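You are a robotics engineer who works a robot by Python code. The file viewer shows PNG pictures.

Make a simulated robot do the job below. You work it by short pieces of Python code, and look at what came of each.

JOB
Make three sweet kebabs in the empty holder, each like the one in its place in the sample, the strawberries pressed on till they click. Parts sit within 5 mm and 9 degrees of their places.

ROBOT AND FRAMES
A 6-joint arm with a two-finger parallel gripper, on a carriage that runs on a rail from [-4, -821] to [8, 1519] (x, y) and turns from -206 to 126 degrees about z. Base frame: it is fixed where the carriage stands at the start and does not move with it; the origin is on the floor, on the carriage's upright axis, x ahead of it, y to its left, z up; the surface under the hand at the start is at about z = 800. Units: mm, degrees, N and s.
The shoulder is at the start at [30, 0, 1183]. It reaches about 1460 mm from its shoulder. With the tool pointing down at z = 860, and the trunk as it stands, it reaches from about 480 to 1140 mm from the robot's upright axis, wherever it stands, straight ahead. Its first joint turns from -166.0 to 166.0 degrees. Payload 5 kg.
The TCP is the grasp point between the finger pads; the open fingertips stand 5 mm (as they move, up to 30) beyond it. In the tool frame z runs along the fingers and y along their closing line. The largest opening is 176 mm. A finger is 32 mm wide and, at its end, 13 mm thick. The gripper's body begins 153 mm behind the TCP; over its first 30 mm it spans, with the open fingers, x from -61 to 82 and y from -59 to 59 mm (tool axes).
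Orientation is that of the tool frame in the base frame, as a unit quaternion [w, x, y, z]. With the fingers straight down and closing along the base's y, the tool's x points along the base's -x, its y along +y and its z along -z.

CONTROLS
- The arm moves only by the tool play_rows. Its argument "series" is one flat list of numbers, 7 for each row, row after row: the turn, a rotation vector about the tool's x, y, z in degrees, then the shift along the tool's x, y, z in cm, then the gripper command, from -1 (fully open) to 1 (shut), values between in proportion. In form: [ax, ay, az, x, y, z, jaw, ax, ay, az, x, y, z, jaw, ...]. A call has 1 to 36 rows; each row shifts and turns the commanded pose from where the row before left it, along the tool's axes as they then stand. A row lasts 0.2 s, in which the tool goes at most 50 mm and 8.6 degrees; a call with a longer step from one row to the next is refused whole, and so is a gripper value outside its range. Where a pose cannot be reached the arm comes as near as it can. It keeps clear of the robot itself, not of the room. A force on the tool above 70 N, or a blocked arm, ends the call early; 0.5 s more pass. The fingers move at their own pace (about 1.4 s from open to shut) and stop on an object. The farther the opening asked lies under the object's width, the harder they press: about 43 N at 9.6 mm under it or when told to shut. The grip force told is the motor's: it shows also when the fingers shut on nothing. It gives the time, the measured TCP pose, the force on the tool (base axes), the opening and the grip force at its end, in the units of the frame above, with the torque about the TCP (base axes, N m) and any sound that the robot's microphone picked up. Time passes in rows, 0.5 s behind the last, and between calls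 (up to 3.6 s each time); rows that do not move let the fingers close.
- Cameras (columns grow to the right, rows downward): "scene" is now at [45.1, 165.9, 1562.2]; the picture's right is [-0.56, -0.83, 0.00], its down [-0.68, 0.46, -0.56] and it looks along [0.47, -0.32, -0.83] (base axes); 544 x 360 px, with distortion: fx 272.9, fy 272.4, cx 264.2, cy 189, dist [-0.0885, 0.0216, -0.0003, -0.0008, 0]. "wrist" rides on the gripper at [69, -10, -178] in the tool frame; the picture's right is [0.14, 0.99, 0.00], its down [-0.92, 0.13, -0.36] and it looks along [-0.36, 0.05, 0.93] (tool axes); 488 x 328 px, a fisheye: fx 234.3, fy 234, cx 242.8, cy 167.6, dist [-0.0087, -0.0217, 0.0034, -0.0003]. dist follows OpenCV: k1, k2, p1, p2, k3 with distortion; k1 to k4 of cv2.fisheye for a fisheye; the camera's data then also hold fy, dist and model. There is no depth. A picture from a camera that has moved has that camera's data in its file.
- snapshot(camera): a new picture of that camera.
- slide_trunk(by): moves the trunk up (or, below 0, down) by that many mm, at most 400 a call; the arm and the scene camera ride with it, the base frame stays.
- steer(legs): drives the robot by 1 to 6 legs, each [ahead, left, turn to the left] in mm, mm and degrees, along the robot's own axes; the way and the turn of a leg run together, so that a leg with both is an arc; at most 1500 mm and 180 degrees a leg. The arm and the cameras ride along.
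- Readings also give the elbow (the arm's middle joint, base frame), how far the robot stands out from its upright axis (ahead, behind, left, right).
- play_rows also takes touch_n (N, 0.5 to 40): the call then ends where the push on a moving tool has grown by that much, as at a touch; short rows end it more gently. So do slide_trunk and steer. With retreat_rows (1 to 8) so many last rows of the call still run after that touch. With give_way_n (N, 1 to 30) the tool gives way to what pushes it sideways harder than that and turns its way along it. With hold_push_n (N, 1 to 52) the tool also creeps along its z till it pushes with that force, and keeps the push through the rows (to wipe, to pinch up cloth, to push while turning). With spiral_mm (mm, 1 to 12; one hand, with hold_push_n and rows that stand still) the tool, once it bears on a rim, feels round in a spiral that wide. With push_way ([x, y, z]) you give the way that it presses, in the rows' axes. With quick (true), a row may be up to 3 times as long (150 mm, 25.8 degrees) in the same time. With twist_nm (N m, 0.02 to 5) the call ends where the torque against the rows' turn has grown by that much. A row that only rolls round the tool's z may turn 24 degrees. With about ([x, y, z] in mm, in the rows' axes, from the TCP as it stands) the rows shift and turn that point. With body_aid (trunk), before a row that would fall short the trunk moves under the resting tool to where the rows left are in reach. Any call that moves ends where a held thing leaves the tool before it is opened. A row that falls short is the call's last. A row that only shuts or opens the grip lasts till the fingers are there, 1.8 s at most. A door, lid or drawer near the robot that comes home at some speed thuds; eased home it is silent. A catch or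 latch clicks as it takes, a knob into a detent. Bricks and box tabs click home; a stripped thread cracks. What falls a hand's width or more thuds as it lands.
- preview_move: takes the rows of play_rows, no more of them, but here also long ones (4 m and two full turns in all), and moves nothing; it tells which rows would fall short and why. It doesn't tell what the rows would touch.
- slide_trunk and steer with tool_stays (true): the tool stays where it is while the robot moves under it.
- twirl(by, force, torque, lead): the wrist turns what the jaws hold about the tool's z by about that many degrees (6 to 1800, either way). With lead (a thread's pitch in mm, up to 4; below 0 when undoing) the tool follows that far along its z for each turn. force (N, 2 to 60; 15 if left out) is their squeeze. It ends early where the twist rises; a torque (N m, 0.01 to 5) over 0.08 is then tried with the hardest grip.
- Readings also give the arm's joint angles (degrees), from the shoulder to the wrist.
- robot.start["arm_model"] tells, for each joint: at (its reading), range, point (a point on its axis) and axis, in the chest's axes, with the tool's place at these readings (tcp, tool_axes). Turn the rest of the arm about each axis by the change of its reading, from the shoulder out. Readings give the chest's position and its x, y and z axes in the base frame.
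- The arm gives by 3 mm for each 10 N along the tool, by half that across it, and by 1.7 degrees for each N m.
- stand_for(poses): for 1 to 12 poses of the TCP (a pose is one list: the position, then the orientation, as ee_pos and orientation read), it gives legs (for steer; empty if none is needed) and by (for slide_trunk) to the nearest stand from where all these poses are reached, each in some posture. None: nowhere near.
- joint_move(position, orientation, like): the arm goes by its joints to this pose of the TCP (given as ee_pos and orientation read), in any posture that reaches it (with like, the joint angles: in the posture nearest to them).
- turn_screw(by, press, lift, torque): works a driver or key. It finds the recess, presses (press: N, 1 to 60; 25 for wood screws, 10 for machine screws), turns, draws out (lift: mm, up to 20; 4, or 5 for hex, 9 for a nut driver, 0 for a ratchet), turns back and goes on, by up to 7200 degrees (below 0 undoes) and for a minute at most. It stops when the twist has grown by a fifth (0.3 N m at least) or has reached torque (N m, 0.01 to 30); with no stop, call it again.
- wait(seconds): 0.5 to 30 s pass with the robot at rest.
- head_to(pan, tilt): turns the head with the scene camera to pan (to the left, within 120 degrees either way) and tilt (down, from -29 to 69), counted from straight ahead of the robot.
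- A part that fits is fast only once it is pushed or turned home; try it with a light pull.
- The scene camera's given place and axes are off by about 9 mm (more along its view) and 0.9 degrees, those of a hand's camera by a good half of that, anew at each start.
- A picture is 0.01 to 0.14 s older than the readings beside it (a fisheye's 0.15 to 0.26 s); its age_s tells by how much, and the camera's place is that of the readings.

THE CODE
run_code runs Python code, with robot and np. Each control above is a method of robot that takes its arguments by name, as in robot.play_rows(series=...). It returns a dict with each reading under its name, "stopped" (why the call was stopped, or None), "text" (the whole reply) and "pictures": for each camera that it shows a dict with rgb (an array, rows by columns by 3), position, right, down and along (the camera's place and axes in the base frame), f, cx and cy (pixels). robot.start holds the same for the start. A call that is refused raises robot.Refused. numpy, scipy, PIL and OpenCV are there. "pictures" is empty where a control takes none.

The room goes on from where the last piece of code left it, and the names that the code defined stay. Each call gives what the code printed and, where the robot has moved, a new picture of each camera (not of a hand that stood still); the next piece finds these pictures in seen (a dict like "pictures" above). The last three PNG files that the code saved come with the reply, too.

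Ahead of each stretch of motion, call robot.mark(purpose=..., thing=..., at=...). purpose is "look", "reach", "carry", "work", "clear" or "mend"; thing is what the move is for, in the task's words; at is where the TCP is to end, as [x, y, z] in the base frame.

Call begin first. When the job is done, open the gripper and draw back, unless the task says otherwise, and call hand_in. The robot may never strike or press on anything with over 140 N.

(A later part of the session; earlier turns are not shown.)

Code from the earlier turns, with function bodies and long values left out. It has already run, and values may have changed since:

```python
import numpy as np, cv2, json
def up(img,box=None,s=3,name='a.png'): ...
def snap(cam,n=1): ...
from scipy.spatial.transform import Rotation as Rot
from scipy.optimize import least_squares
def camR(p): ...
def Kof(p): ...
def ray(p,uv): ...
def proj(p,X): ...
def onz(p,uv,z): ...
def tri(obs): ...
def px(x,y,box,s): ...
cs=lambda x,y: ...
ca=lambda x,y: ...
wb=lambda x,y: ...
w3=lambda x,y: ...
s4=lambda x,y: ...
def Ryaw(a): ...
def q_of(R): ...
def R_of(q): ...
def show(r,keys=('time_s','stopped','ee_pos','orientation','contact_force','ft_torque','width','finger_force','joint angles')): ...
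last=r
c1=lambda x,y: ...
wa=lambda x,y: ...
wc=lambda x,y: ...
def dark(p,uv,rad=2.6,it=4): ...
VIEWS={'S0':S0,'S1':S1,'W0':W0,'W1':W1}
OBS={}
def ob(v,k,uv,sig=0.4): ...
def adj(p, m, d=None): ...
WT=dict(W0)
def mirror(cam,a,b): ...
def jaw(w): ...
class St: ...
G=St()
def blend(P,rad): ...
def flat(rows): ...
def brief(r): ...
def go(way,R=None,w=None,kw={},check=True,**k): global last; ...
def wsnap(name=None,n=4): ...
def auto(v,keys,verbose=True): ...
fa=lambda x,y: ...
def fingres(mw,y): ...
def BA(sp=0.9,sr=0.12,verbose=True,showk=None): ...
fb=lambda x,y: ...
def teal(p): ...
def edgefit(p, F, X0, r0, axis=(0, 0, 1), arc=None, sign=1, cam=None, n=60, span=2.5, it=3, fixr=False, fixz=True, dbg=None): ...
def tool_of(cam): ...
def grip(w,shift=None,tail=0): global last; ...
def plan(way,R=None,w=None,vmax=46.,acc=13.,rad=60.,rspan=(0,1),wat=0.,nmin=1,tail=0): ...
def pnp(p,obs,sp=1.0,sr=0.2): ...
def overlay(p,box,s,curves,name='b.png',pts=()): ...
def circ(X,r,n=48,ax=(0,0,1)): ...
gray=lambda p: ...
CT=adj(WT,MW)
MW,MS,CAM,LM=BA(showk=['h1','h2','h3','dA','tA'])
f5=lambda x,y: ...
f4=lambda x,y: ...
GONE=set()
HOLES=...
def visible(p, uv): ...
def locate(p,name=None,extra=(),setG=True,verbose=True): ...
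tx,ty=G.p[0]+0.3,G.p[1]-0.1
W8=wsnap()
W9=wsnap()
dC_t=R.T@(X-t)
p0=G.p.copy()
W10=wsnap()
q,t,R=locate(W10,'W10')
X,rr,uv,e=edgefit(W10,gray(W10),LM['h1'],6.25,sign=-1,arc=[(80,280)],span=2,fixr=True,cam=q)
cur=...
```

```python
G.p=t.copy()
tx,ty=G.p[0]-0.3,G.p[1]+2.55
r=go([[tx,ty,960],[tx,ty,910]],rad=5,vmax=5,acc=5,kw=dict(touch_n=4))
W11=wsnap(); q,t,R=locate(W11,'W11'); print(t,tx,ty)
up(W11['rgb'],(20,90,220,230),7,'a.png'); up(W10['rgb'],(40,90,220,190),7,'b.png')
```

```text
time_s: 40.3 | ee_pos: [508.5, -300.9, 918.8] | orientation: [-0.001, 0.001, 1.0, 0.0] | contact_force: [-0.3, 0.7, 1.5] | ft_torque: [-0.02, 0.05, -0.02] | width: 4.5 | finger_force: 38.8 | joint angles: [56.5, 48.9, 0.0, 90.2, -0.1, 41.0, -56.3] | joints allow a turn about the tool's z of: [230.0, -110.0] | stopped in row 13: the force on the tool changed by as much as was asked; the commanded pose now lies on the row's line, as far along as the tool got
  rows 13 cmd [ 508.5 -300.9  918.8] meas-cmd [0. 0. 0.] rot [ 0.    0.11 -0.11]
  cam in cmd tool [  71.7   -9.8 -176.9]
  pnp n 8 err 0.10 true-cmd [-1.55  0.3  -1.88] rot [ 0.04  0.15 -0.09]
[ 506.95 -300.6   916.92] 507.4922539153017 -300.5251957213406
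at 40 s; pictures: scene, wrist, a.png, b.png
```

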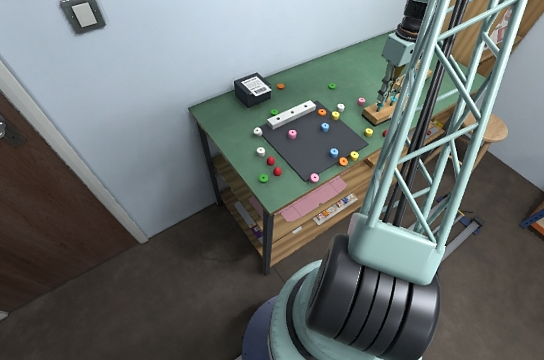

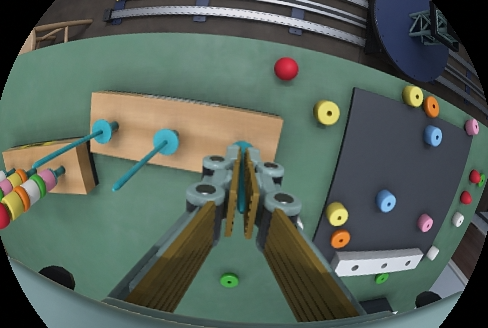

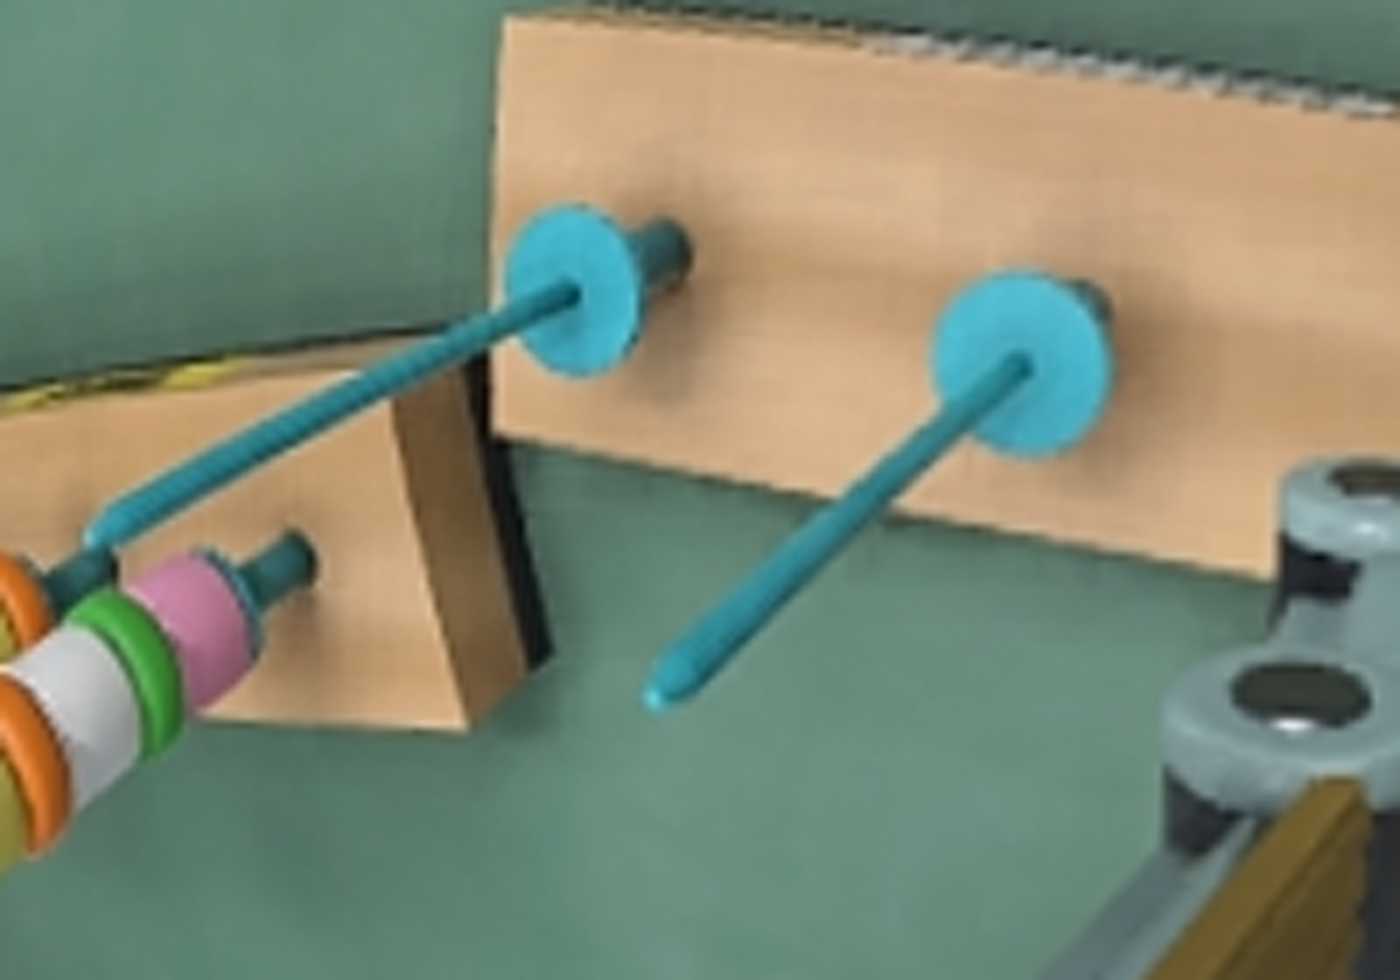

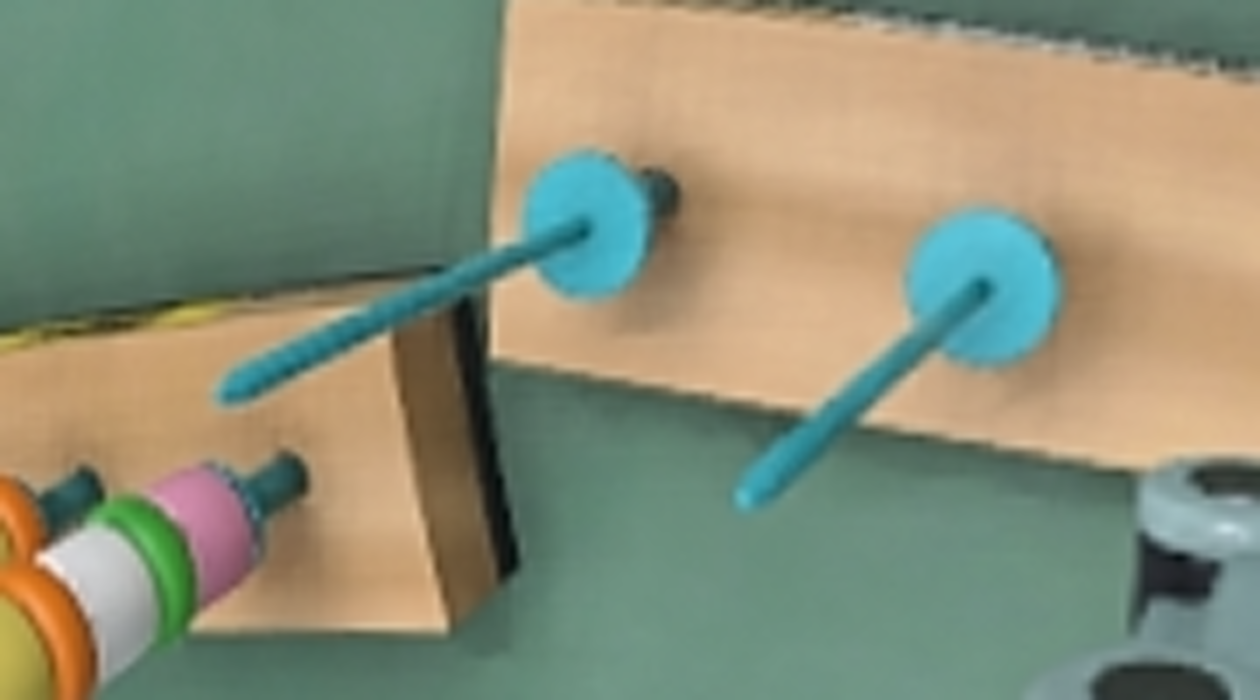

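```python
tC_hold=t.copy()
a11=lambda x,y:px(x,y,(20,90),7); a10=lambda x,y:px(x,y,(40,90),7)
ob('W11','T2',a11(655,699),.25); ob('W11','T3',a11(94,538),.25); ob('W10','T2',a10(746,497),.25); ob('W10','T3',a10(226,397),.25)
ob('W11','D2',a11(1022,364),.25); ob('W11','D3',a11(574,292),.25); ob('W10','D2',a10(984,288),.25); ob('W10','D3',a10(587,226),.25)
ims=[]
for v,box in (('W7',(135,115,195,175)),('W8',(105,125,185,195))):
    up(VIEWS[v]['rgb'],box,12,v+'.png')
```

```text
at 40 s; pictures: W7.png, W8.png
```

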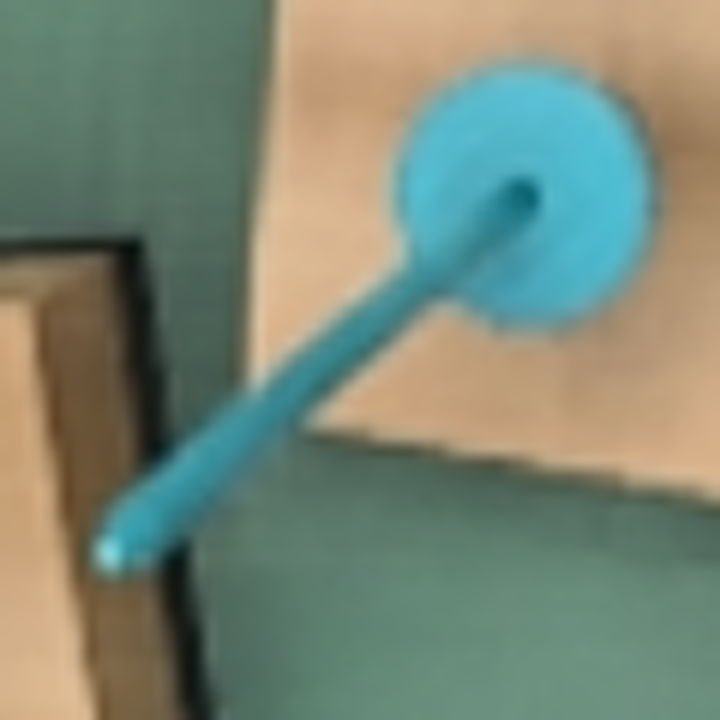

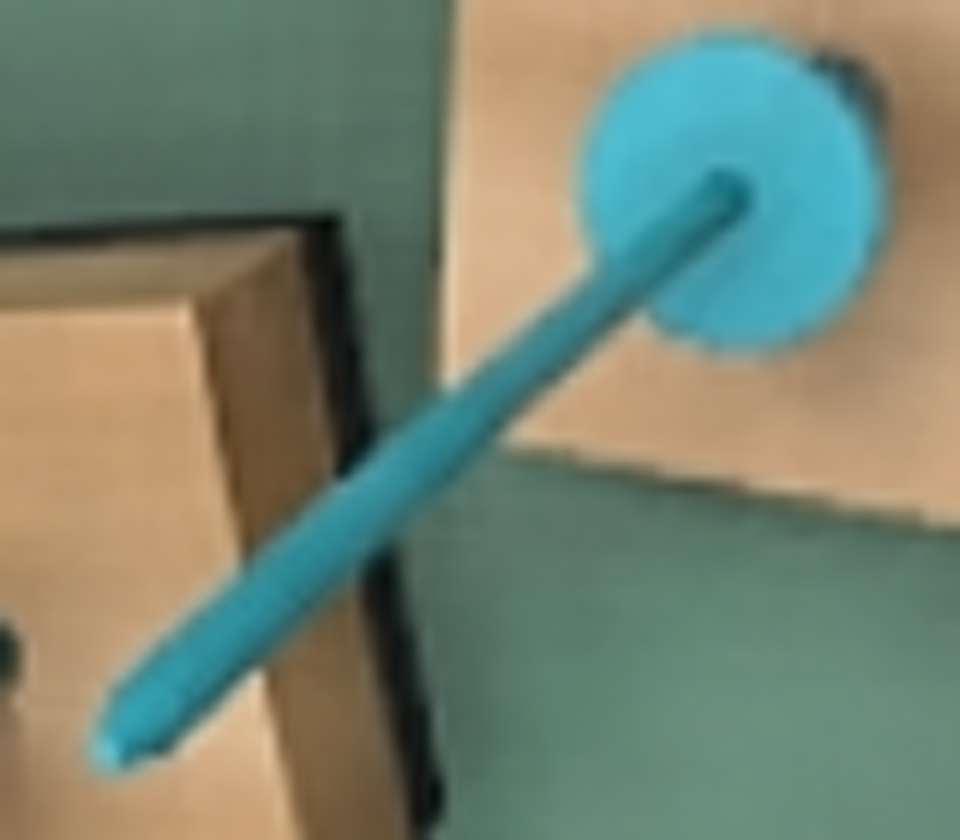

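```python
import time
ob('W7','T3',px(112,553,(135,115),12),.25); ob('W7','D3',px(525,195,(135,115),12),.25)
ob('W8','T3',px(110,751,(105,125),12),.25); ob('W8','D3',px(730,193,(105,125),12),.25)
# stand holes as fixed marks
for v,L in {'W9':dict(kA=(385,397),kB=(544,413)),'W10':dict(kA=(1040,748),kB=(1123,747),kC=(1193,743)),'W7':dict(kA=(1126,750),kB=(1195,747)),'W6':dict(kA=(548,418)),'W4':dict(kA=(1197,746))}.items():
    for k,u in L.items(): ob(v,k,dark(VIEWS[v],w3(*u),7 if v in('W9','W6') else 3.8),.35)
t0=time.time(); MW,MS,CAM,LM=BA(); print(time.time()-t0); CT=adj(WT,MW)
for v in VIEWS:
    if v[0]=='W' and 'cmd_p' in VIEWS[v]:
        p,R=tool_of(CAM[v]); print(v,p,'ee-true',VIEWS[v]['ee']-p,np.degrees(Rot.from_matrix(R@Ryaw(0).T).as_rotvec()))
```

```text
mw [ 0.43  0.15  0.35  1.55 -3.59  1.09] +- [0.16 0.09 0.05 0.33 0.61 0.91] cam in tool [  72.13   -8.88 -175.68] 
ms [-0.64  0.51 -0.09  0.58  0.8  -3.34] 
Y [ 15.3    4.92 -36.01  30.17  16.04 106.84 -37.    16.21 107.31 -88.18  16.01  33.61 -11.8   16.23  34.27 -63.34] fing rms 0.54
S0 [-0.01  0.03 -0.   -0.07  0.09  0.2 ] rms 0.18 []
S1 [ 0.01  0.   -0.01  0.02 -0.07 -0.15] rms 0.19 []
W0 [ 0.08 -0.03  0.    0.34  0.13  0.39] rms 0.16 []
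W1 [-0.05  0.03 -0.09 -0.42  0.04 -1.01] rms 0.2 []
W2 [-0.08 -0.04  0.08  0.46  0.32  0.04] rms 0.13 []
W3 [-0.01  0.08 -0.04 -0.91 -0.37 -0.35] rms 0.18 []
W4 [ 0.02 -0.07  0.    0.32 -0.62  0.24] rms 0.18 []
W5 [ 0.01  0.01  0.   -0.28  0.29  0.15] rms 0.09 []
W6 [ 0.05  0.05 -0.04 -0.43 -1.15  0.12] rms 0.11 []
W7 [ 0.    0.02  0.05 -0.4  -0.21  0.27] rms 0.09 []
W8 [ 0.03 -0.03 -0.01  0.02 -0.07 -0.11] rms 0.06 []
W9 [ 0.07 -0.02  0.    0.41  1.12  0.45] rms 0.08 []
W10 [-0.06  0.    0.02 -0.23  0.37  0.32] rms 0.14 []
W11 [ 0.02 -0.02 -0.03  1.38  0.1  -0.7 ] rms 0.09 []
D2 [ 502.48 -380.77  863.63] [1.75 1.74 6.18]
D3 [ 497.15 -460.35  865.84] [0.74 0.87 2.11]
T2 [ 502.12 -379.79  978.55] [1.02 0.97 2.11]
T3 [ 497.91 -460.33  977.39] [0.69 0.85 1.5 ]
blue1 [564.71 -64.95 826.78] [0.66 0.52 1.17]
blue2 [444.97  -1.85 826.82] [0.68 0.85 1.37]
dA [697.21 -73.93 862.25] [0.86 0.57 2.1 ]
dB [698.36  -3.55 861.01] [0.78 0.65 1.69]
dC [698.72  66.3  861.49] [0.87 1.08 1.91]
gr1 [ 762.32 -289.44  807.16] [0.88 0.85 1.54]
gr2 [759.04  40.51 805.71] [0.98 0.87 1.57]
gr3 [501.61 269.78 807.37] [0.92 1.07 1.52]
h1 [ 506.29 -300.42  834.55] [0.61 0.45 1.2 ]
h2 [ 501.74 -380.43  834.36] [0.63 0.46 1.25]
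h3 [ 497.18 -460.58  833.98] [0.69 0.54 1.35]
kA [696.66 -73.97 826.17] [0.76 0.61 1.3 ]
kB [697.08  -3.66 825.84] [0.84 0.71 1.43]
m1 [414.26 155.69 795.38] [3.01 2.   5.64]
m2 [ 411.73 -162.27  799.64] [0.94 1.05 1.84]
m3 [ 720.9  -162.72  800.53] [0.95 0.72 1.78]
or1 [890.06 -88.37 806.68] [1.62 0.72 2.08]
or2 [ 643.56 -120.63  814.53] [0.7  0.52 1.18]
or3 [398.53 -10.33 811.12] [0.73 0.85 1.44]
pink1 [605.4   66.07 826.62] [0.72 0.67 1.27]
pink2 [395.96 131.28 822.6 ] [0.86 1.01 1.58]
pink3 [ 604.18 -316.5   818.85] [0.69 0.5  1.2 ]
s1 [548.69 207.03 807.46] [1.06 1.34 1.95]
s2 [495.85 214.68 808.43] [1.07 1.31 1.92]
s3 [ 407.99 -258.96  807.1 ] [1.06 1.01 2.08]
tA [697.52 -73.67 974.27] [0.82 0.52 1.56]
tB [696.89  -4.47 975.58] [0.78 0.77 1.46]
tC [698.47  66.77 974.02] [0.78 1.08 1.45]
white1 [691.22 171.34 824.37] [0.86 0.96 1.54]
white2 [603.28 212.98 819.59] [0.82 0.98 1.41]
white3 [ 623.89 -209.23  818.7 ] [0.68 0.51 1.17]
yel1 [ 593.36 -147.32  826.75] [0.65 0.48 1.14]
yel2 [ 452.99 -199.28  818.54] [0.63 0.56 1.3 ]
yel3 [396.55 -60.76 818.95] [0.69 0.77 1.39]
21.185623168945312
W2 [ 698.79  -73.16 1039.59] ee-true [0.31 0.36 0.71] [-0.16  0.19 -0.16]
W3 [695.63 -73.21 913.19] ee-true [ 0.97 -0.39  2.61] [ 0.17  0.16 -0.14]
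W4 [ 496.56 -459.87  975.66] ee-true [0.84 0.37 1.64] [ 0.17  0.09 -0.14]
W5 [ 497.25 -461.08  916.35] ee-true [ 0.85 -0.12  2.15] [ 0.05  0.09 -0.11]
W6 [696.95  -3.94 914.58] ee-true [-0.25 -1.16  1.12] [ 0.1   0.21 -0.17]
W7 [ 501.53 -380.11  970.99] ee-true [ 1.07 -1.59 -0.09] [-0.06  0.06 -0.1 ]
W8 [ 502.46 -380.12  918.5 ] ee-true [ 0.94 -1.88  1.2 ] [-0.02  0.15 -0.14]
W9 [698.49  68.12 913.66] ee-true [ 1.81 -1.22  0.54] [ 0.09  0.17 -0.06]
W10 [ 507.42 -303.08  968.67] ee-true [1.78 0.08 0.13] [-0.04  0.12 -0.12]
W11 [ 506.64 -300.66  916.79] ee-true [ 1.86 -0.24  2.01] [ 0.02  0.18 -0.11]
at 40 s; pictures: none, as the robot has not moved
```

```python
from scipy.ndimage import map_coordinates
def profile(r,h,f):
    a=np.linspace(0,np.pi/2,5)
    return np.r_[np.c_[r-f+f*np.sin(a),-f+f*np.cos(a)],np.c_[r-f+f*np.sin(a),-h+f-f*np.cos(a)]]
TH=np.linspace(0,2*np.pi,72,endpoint=False)
def solid(top,ax,prof):
    ax=np.array(ax,float); ax/=np.linalg.norm(ax); e1=np.cross([0,1,0],ax); e1/=np.linalg.norm(e1); e2=np.cross(ax,e1)
    ring=np.outer(np.cos(TH),e1)+np.outer(np.sin(TH),e2)
    return (np.array(top)+prof[:,0,None,None]*ring[None]+prof[:,1,None,None]*ax).reshape(-1,3)
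def sil_edges(p,cam,P,span=2.,nd=48):
    uv=proj(cam,P); a=np.linspace(0,2*np.pi,nd,endpoint=False); N=np.c_[np.cos(a),np.sin(a)]
    hull=cv2.convexHull(uv.astype(np.float32))[:,0].astype(float); c=hull.mean(0)
    H=np.r_[hull,hull[:1]]; s=np.r_[0,np.cumsum(np.linalg.norm(np.diff(H,axis=0),axis=1))]
    at=lambda u:np.c_[np.interp(u%s[-1],s,H[:,0]),np.interp(u%s[-1],s,H[:,1])]
    u=np.linspace(0,s[-1],nd,endpoint=False); B=at(u); T=at(u+.7)-at(u-.7); T/=np.linalg.norm(T,axis=1)[:,None]
    N=np.c_[T[:,1],-T[:,0]]; N*=np.sign(((B-c)*N).sum(1))[:,None]
    ss=np.arange(-span,span+.01,.1); Q=B[:,None]+ss[None,:,None]*N[:,None]
    if 'lin' not in p: p['lin']=p['rgb'].astype(float)
    x0,y0=np.maximum(uv.min(0).astype(int)-8,0); x1,y1=uv.max(0).astype(int)+9; I=p['lin'][y0:y1,x0:x1]
    sm=lambda Q:np.stack([map_coordinates(I[...,j],[Q[...,1]-y0,Q[...,0]-x0],order=3,mode='nearest') for j in range(3)],-1)
    g=np.linalg.norm(sm(Q-.6*N[:,None])-sm(Q+.6*N[:,None]),axis=-1); j=g.argmax(1)
    wt=np.clip(g.max(1)/np.median(g.max(1)),0,1)*((j>0)&(j<len(ss)-1))
    return B+ss[j][:,None]*N,N,wt
def fitsweet(k,shape,views=None,free_shape=False,top0=None,ax0=(0,0),tiltprior=20.):
    top=np.array(LM[k] if top0 is None else top0,float); x=np.r_[top,ax0,shape]
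    if views is None: views=[v for v in VIEWS if v[0]=='W']
    V=[]
    for v in views:
        p=VIEWS[v]; p.setdefault('width',176); uv=proj(CAM[v],top); dv=top-CAM[v]['position']
        if all(visible(p,uv+np.array(o)) for o in((-10,0),(10,0),(0,10),(0,-6))) and np.linalg.norm(dv)<520: V.append(v)
    mk=lambda x:solid(x[:3],[x[3],x[4],1],profile(*x[5:8]))
    for it in range(3):
        E={v:sil_edges(VIEWS[v],CAM[v],mk(x),span=2.5 if it==0 else 1.5) for v in V}
        def f(x):
            P=mk(x); o=[(x[5:8]-shape)/(3. if free_shape else .02),x[3:5]/np.radians(tiltprior)]
            for v in V:
                e,N,wt=E[v]; uv=proj(CAM[v],P); o.append(wt*((uv@N.T).max(0)-(e*N).sum(1))/.5)
                if (v,k) in OBS: o.append((proj(CAM[v],x[:3])-OBS[(v,k)][0])/.2)
            return np.concatenate(o)
        s=least_squares(f,x,loss='soft_l1',f_scale=1.,diff_step=None,x_scale=[1,1,1,.05,.05,1,1,1]); x=s.x
    return x,V,np.sqrt(np.mean(s.fun**2))*.5
SHP={'white':(13.5,22,3),'pink':(13.5,22,3),'yel':(15,21,3),'or':(16.5,10,4),'gr':(16.5,10,4),'blue':(13.5,22,3)}
kind=lambda k:k.rstrip('123')
for k in HOLES:
    x,V,e=fitsweet(k,np.array(SHP[kind(k)],float),free_shape=True); print(k,x[:3],'tilt',np.degrees(np.arctan(x[3:5])),'shape',x[5:],len(V),round(e,2))
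```

```text
white1 [691.59 171.98 823.02] tilt [-1.01 23.73] shape [14.79 24.03  3.07] 4 0.26
white2 [603.24 213.9  818.27] tilt [0.67 0.31] shape [14.71 21.09  2.38] 4 0.17
white3 [ 623.9  -209.28  818.74] tilt [2.37 0.66] shape [14.41 19.4   1.41] 6 0.26
pink1 [605.44  65.99 826.78] tilt [ 2.13 -3.2 ] shape [14.71 21.67  3.15] 5 0.26
pink2 [395.96 131.28 822.6 ] tilt [0. 0.] shape [13.5 22.   3. ] 0 0.0
pink3 [ 604.17 -316.24  819.05] tilt [ 1.95 -1.64] shape [14.03 22.78  0.49] 3 0.22
yel1 [ 593.46 -147.21  826.88] tilt [2.88 2.87] shape [14.51 22.39  1.67] 8 0.28
yel2 [ 452.91 -199.49  818.83] tilt [-0.61 -3.65] shape [14.5  26.28  2.78] 7 0.25
yel3 [396.4  -60.55 818.78] tilt [1.2  0.85] shape [14.75 23.79  2.22] 5 0.29
or1 [890.06 -88.37 806.68] tilt [0. 0.] shape [16.5 10.   4. ] 0 0.0
or2 [ 643.42 -120.72  814.46] tilt [0.17 0.36] shape [16.4   2.95  1.83] 7 0.2
or3 [398.54 -10.14 811.02] tilt [-18.82   2.17] shape [16.44  3.25  2.04] 5 0.17
gr1 [ 762.11 -289.11  807.69] tilt [ 0.47 -0.4 ] shape [15.96  3.56  2.18] 4 0.16
gr2 [759.04  40.51 805.71] tilt [0. 0.] shape [16.5 10.   4. ] 0 0.0
gr3 [501.71 269.31 807.97] tilt [0.46 3.08] shape [16.12  3.31  1.87] 2 0.19
blue1 [564.96 -64.86 826.68] tilt [8.25 3.36] shape [11.89 19.29 -2.12] 9 0.31
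blue2 [444.95  -1.46 826.42] tilt [1.04 0.89] shape [14.64 20.74  1.88] 5 0.16
at 40 s; pictures: none, as the robot has not moved
```

```python
HOLES+=['kA','kB']
def locate(p,name=None,extra=(),verbose=True):
    q=adj(p,MW); obs={}; e=-1
    for rnd in range(2):
        obs={}
        for k in [k for k in HOLES if k not in GONE and k in LM]+list(extra):
            uv=proj(q,LM[k]); dv=LM[k]-q['position']; d=np.linalg.norm(dv)
            if not visible(p,uv) or -dv[2]/d<0.5: continue
            u=dark(p,uv,(6.4 if k[0]=='k' else 3.3)*234/d+0.9)
            if np.linalg.norm(u-uv)<(3.0 if rnd==0 else 0.8): obs[k]=u
        if not obs: break
        q,d6,e=pnp(p,obs)
    t,R=tool_of(q); p['cam']=q; p['tool']=(t,R)
    if name:
        VIEWS[name]=p; CAM[name]=q
        for k,u in obs.items(): ob(name,k,u,.25)
    if verbose: print('  pnp n',len(obs),'err %.2f'%e,'true',t,'true-cmd',t-p['cmd_p'],'rot',np.degrees(Rot.from_matrix(R@p['cmd_R'].T).as_rotvec()))
    return q,t,R
def wsnap(name=None,n=4):
    p=snap('wrist',n); p['cmd_p']=G.p.copy(); p['cmd_R']=G.R.copy(); p['ee']=np.array(last['ee_pos']); p['q']=last['orientation']; p['width']=last['width']
    return p
def brief(r):
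    skip=('elbow','trunk travel','robot x','stands out','chest','head pan','joint','orientation')
    print(' | '.join(l for l in r['text'].split('\n') if not l.startswith(skip)))
G.p=np.array([506.9,-300.5,917.]); G.R=Ryaw(0)
robot.mark(purpose='clear',thing='skewer',at=[555,-300,935])
grip(44.)
k='white3'; X=LM[k]; tgt=np.array([X[0],X[1],X[2]-17+30.2])
robot.mark(purpose='reach',thing='white sweet',at=tgt.tolist())
r=go([[560,-300.5,932],[tgt[0],tgt[1],905],tgt],rad=[25,40],vmax=40,acc=11,tail=1)
W=wsnap(); q,t,R=locate(W,'W12'); up(W['rgb'],None,3,'a.png'); up(W['rgb'],(195,115,295,215),10,'b.png')
```

```text
time_s: 41.0 | ee_pos: [508.5, -300.9, 918.8] | contact_force: [0.5, 1.0, 0.2] | mean force: [0.09, 0.45, 0.0] | ft_torque: [0.0, -0.01, 0.0] | width: 43.6 | finger_force: 0.1
time_s: 43.5 | ee_pos: [626.5, -210.0, 830.3] | contact_force: [0.5, -0.3, -1.6] | ft_torque: [0.01, 0.0, -0.02] | width: 43.6 | finger_force: 0.1
  rows 11 cmd [ 623.89 -209.23  831.9 ] meas-cmd [ 2.61 -0.77 -1.6 ] rot [ 0.    0.11 -0.11]
  pnp n 6 err 0.05 true [ 623.72 -210.27  830.36] true-cmd [-0.17 -1.04 -1.54] rot [ 0.04  0.32 -0.09]
at 44 s; pictures: scene, wrist, a.png, b.png
```

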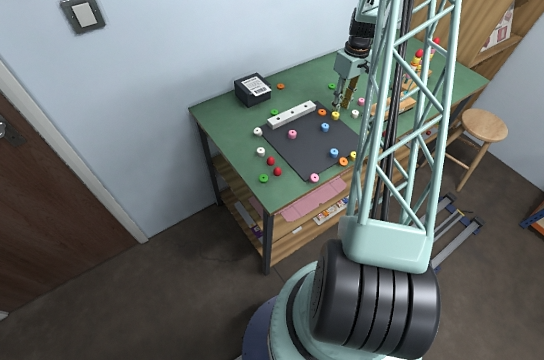

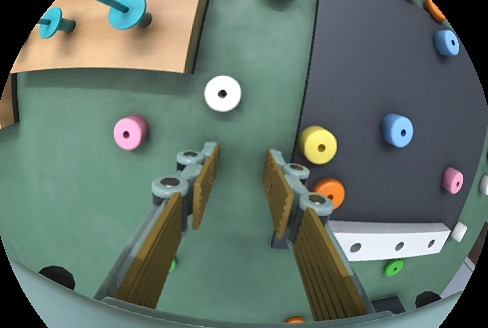

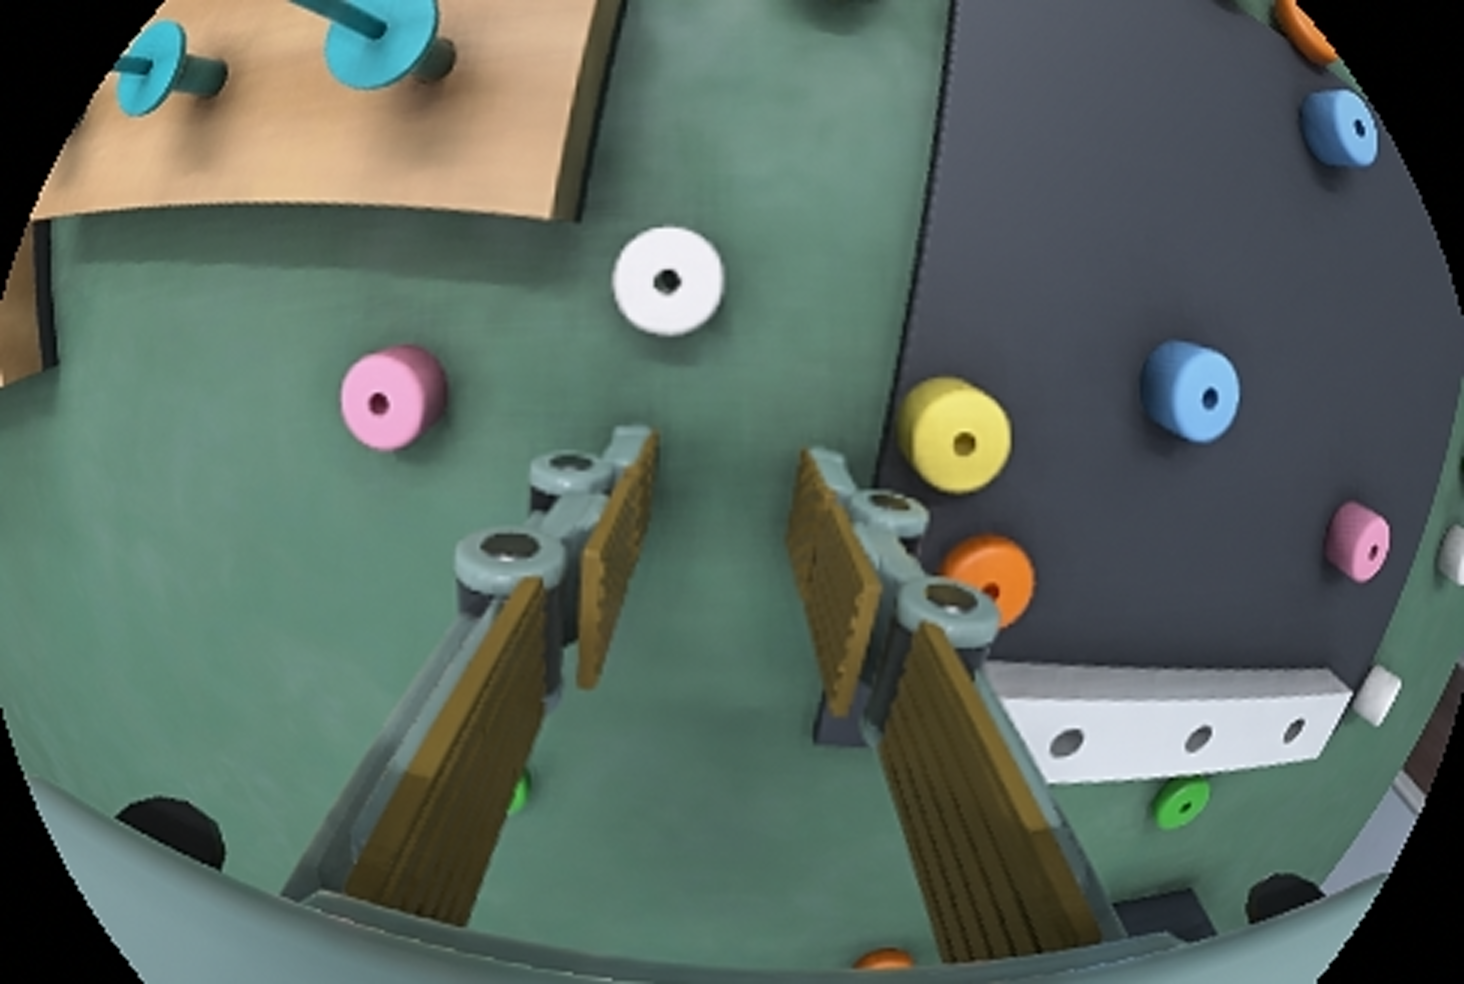

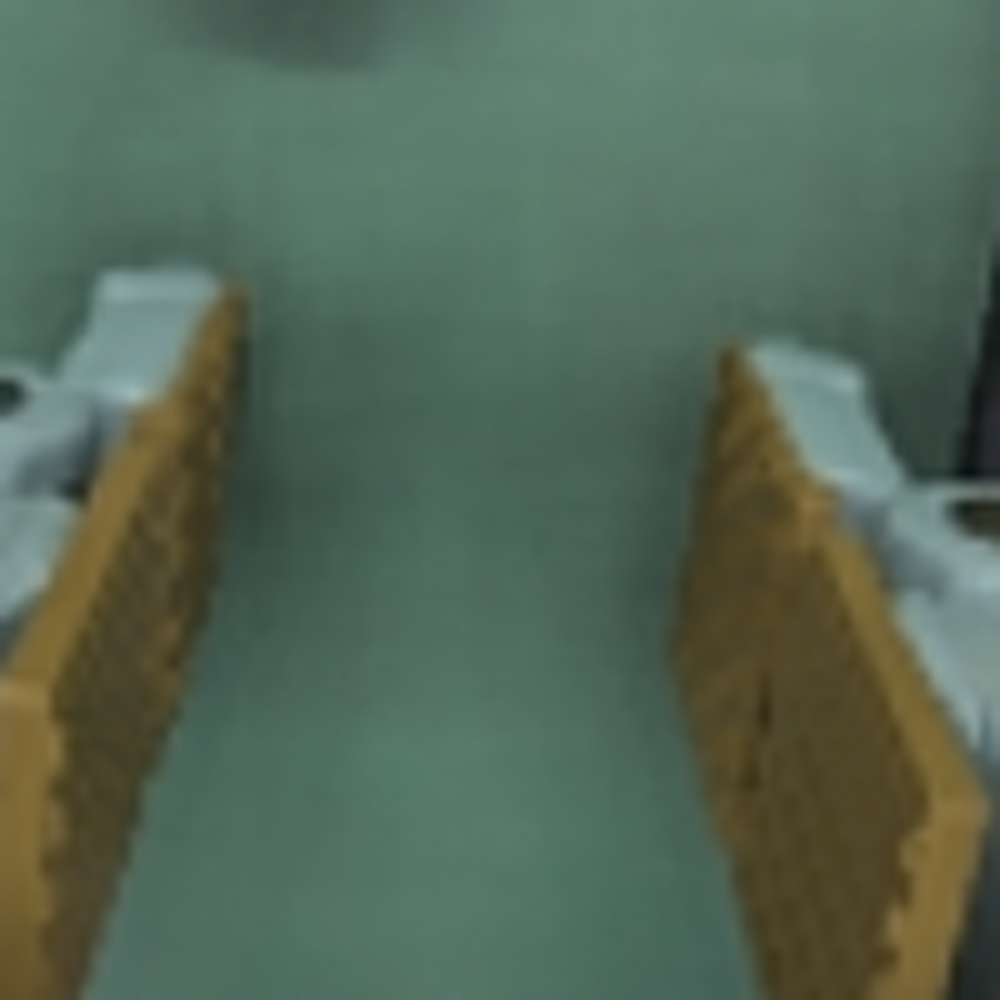

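```python
W12=W
for v in list(VIEWS):
    if (v,'white3') in OBS: OBS[(v,'white3old')]=OBS.pop((v,'white3'))
u=dark(W,w3(667,281),5.2); Xn=onz(q,u,818.7); print('white3 now',Xn, 'was',LM['white3'])
print(edgefit(W,gray(W),Xn-[0,0,3],14.5,cam=q,span=2))
print('holder corner',onz(q,w3(553,219),834.4),'bottom',onz(q,w3(578,221),796),onz(q,w3(626,2),796),onz(q,w3(595,2),834.4))
print(r['text'])
S=snap('scene',4); up(S['rgb'],(230,60,420,200),7,'c.png')
qs=adj(S,MS); cur=[]
overlay(S,(230,60,420,200),7,[],'c.png',pts=[(proj(qs,LM[k]),(255,0,255)) for k in HOLES+['s1','s2','s3']])
print(G.Pn)
```

```text
white3 now [ 562.18 -233.47  818.7 ] was [ 623.89 -209.23  818.7 ]
(array([ 562.22, -233.6 ,  815.7 ]), np.float64(14.842735191718031), array([222.15,  93.18]), 0.17201481403483723)
holder corner [ 548.55 -262.12  834.4 ] bottom [ 547.75 -263.95  796.  ] [ 476.13 -259.29  796.  ] [ 490.38 -259.73  834.4 ]
time_s: 43.5
ee_pos: [626.5, -210.0, 830.3]
orientation: [-0.001, 0.001, 1.0, 0.0]
contact_force: [0.5, -0.3, -1.6]
ft_torque: [0.01, 0.0, -0.02]
width: 43.6
finger_force: 0.1
joint angles: [46.7, 54.5, 0.0, 90.4, -0.1, 35.2, -46.4]
elbow: [410.3, 11.4, 1524.5]
joints allow a turn about the tool's z of: [220.0, -120.0]
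trunk travel left (down, up): [-150.0, 200.0]
robot x, y, heading: [0.9, 414.6, -0.1]
stands out: [694.0, 247.0, 1334.0, 1468.0]
chest position: [2.6, 416.4, 1183.9]
chest axes: [[1.0, 0.001, 0.0], [-0.001, 1.0, 0.0], [0.0, 0.0, 1.0]]
head pan, tilt: [-34.1, 55.7]
[[ 506.9  -300.5   917.  ]
 [ 511.59 -300.5   918.33]
 [ 525.68 -300.5   922.31]
 [ 549.2  -298.76  928.09]
 [ 575.35 -278.56  925.51]
 [ 595.13 -250.31  917.15]
 [ 614.   -223.35  904.71]
 [ 623.42 -209.89  875.77]
 [ 623.89 -209.23  851.42]
 [ 623.89 -209.23  836.78]
 [ 623.89 -209.23  831.9 ]]
at 44 s; pictures: c.png
```

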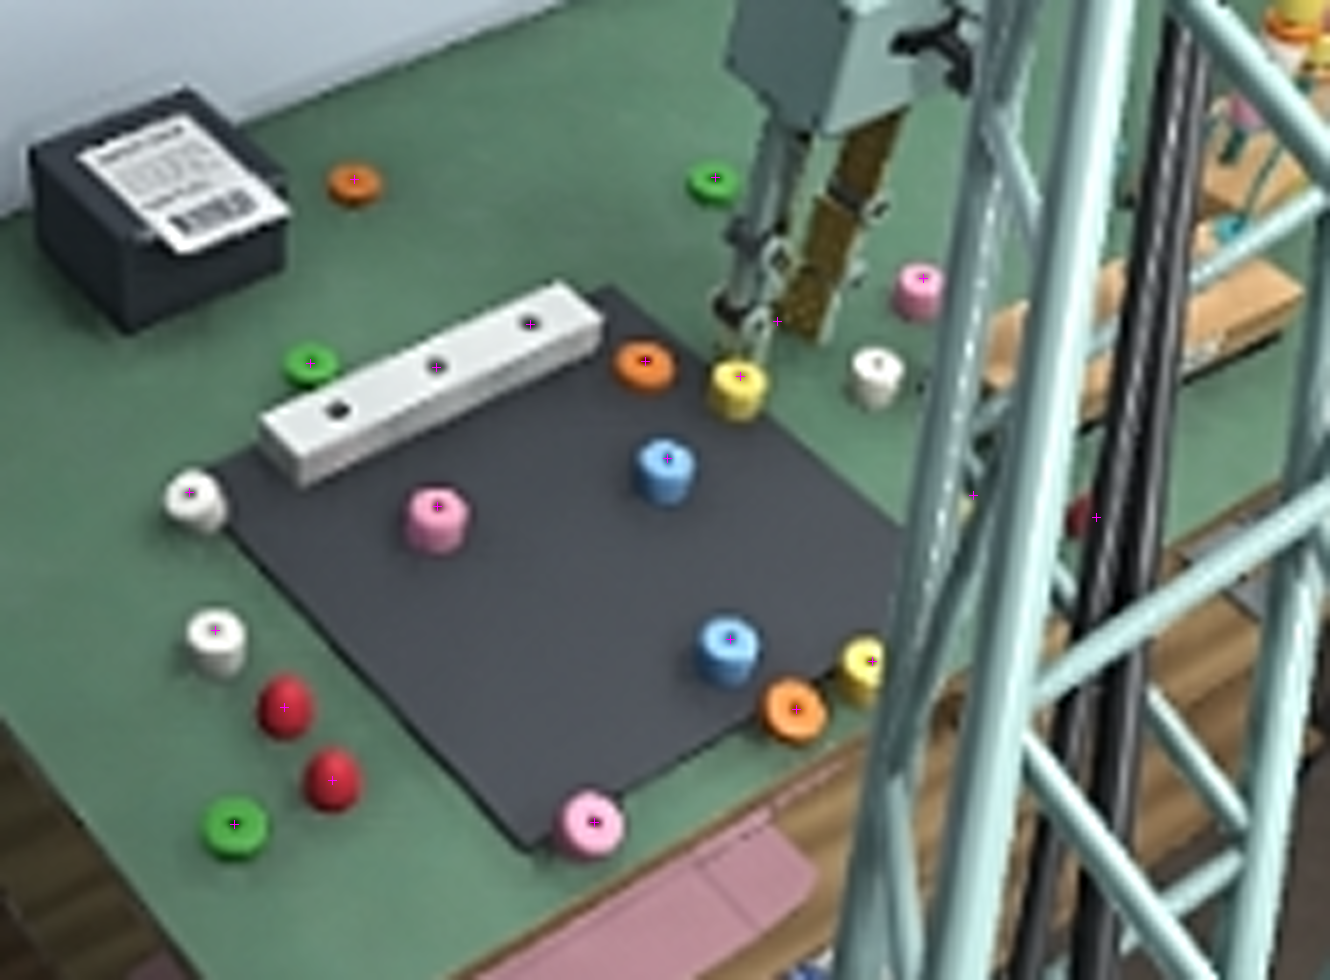

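```python
LM['white3']=np.array([562.2,-233.5,818.7]); ob('W12','white3',u,.25)
G.p=G.p+0.7*(t-G.p)
X=LM['white3']; tgt=np.array([X[0],X[1],834.])
robot.mark(purpose='mend',thing='white sweet',at=tgt.tolist())
r=go([[615,-213,872],[tgt[0],tgt[1],868]],R=Ryaw(45),rad=25,vmax=30,acc=9,rspan=(0.15,1),tail=1)
W=wsnap(); q,t,R=locate(W,'W13'); up(W['rgb'],None,3,'a.png')
u=dark(W,proj(q,X),4.6); Xn=onz(q,u,818.7); print(Xn,R.T@(Xn-t))
```

```text
time_s: 45.6 | ee_pos: [563.1, -233.7, 870.1] | contact_force: [0.1, 0.1, 0.7] | ft_torque: [0.03, -0.01, 0.0] | width: 43.6 | finger_force: 0.1
  rows 9 cmd [ 562.2 -233.5  868. ] meas-cmd [ 0.9 -0.2  2.1] rot [-0.15  0.06 -0.23]
  pnp n 6 err 0.05 true [ 561.68 -232.1   867.77] true-cmd [-0.52  1.4  -0.23] rot [-0.05  0.03 -0.11]
[ 562.32 -233.23  818.7 ] [ 0.3  -1.24 49.07]
at 46 s; pictures: scene, wrist, a.png
```

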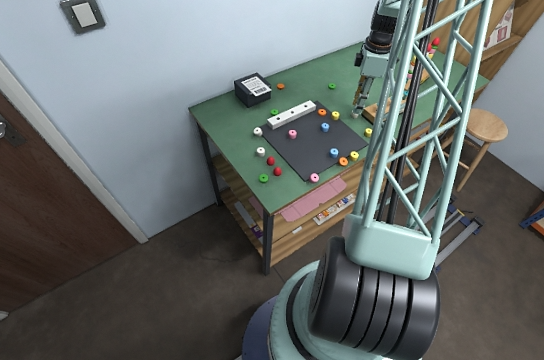

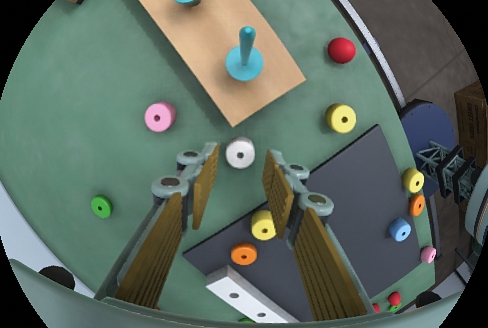

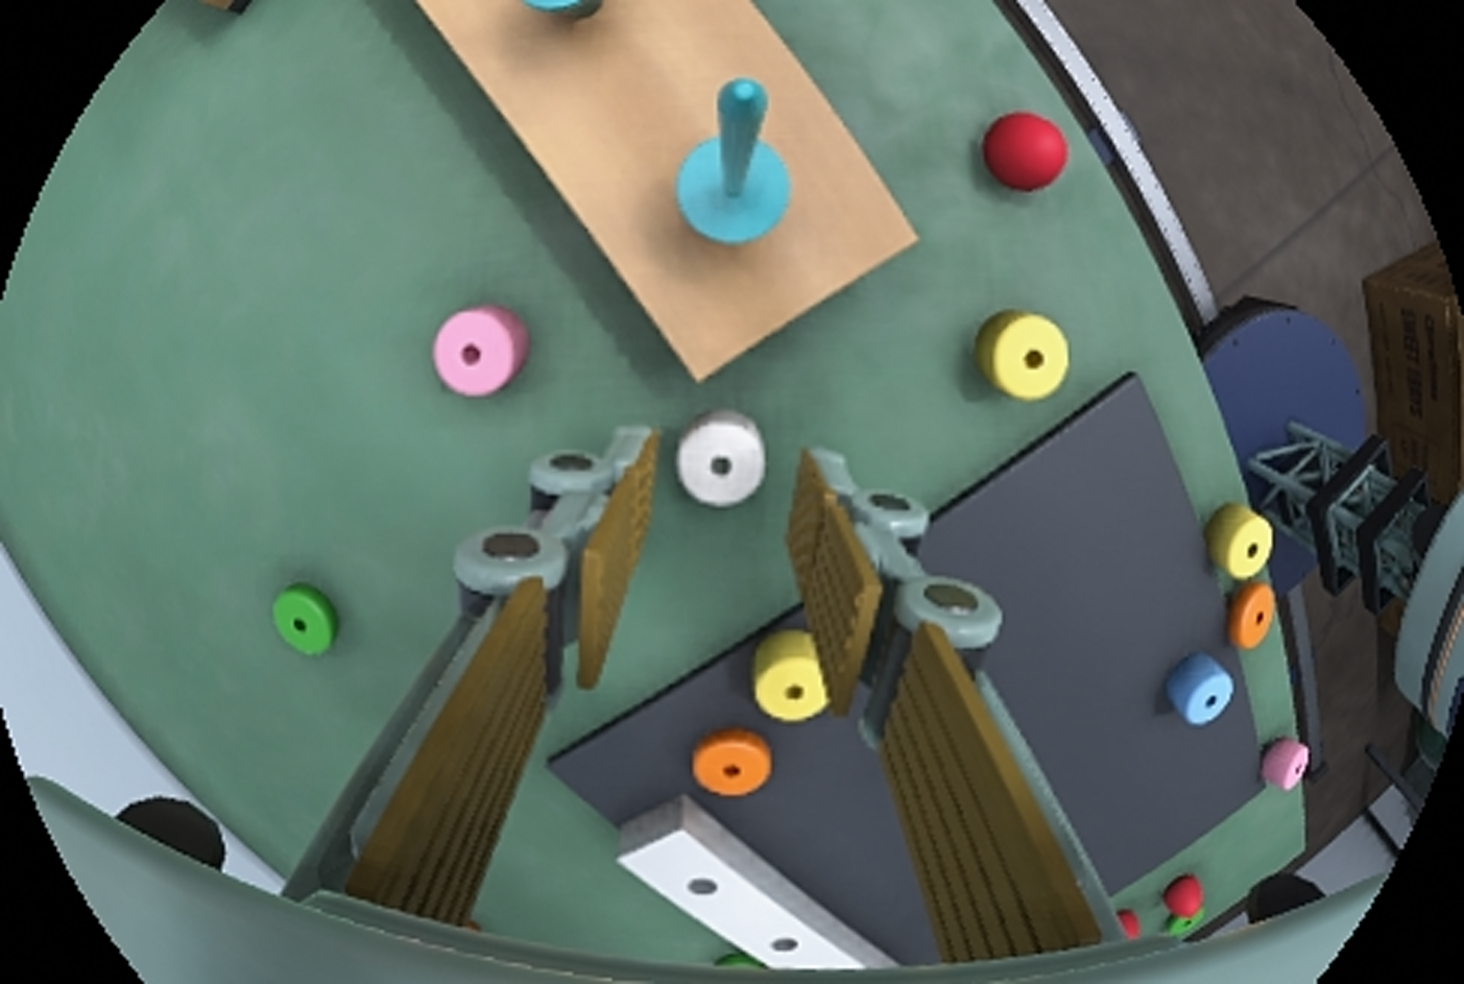

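```python
ob('W13','T1',w3(745,91),.5); ob('W13','D1',w3(733,190),.4)
G.p=G.p+0.8*(t-G.p)
tgt=np.array([562.3,-233.3,834.])
robot.mark(purpose='reach',thing='white sweet',at=tgt.tolist())
r=go([tgt],vmax=5,acc=5,kw=dict(touch_n=3))
if not r['stopped']:
    grip(24.,tail=1)
    W=wsnap(); q,t,R=locate(W,'W14'); up(W['rgb'],None,3,'a.png'); up(W['rgb'],(195,115,295,215),10,'b.png')
```

```text
time_s: 47.6 | ee_pos: [563.4, -233.5, 836.1] | contact_force: [0.8, 0.6, 0.3] | ft_torque: [-0.01, -0.03, 0.01] | width: 43.6 | finger_force: 0.0
  rows 8 cmd [ 562.3 -233.3  834. ] meas-cmd [ 1.1 -0.2  2.1] rot [-0.26  0.02 -0.23]
time_s: 48.6 | ee_pos: [563.8, -233.9, 833.7] | contact_force: [0.0, -0.2, -0.3] | mean force: [-0.11, -0.2, 0.05] | ft_torque: [-0.04, -0.01, 0.03] | width: 28.8 | finger_force: 17.5
  pnp n 6 err 0.08 true [ 562.39 -233.15  833.84] true-cmd [ 0.09  0.15 -0.16] rot [-0.2   0.22 -0.23]
at 49 s; pictures: scene, wrist, a.png, b.png
```

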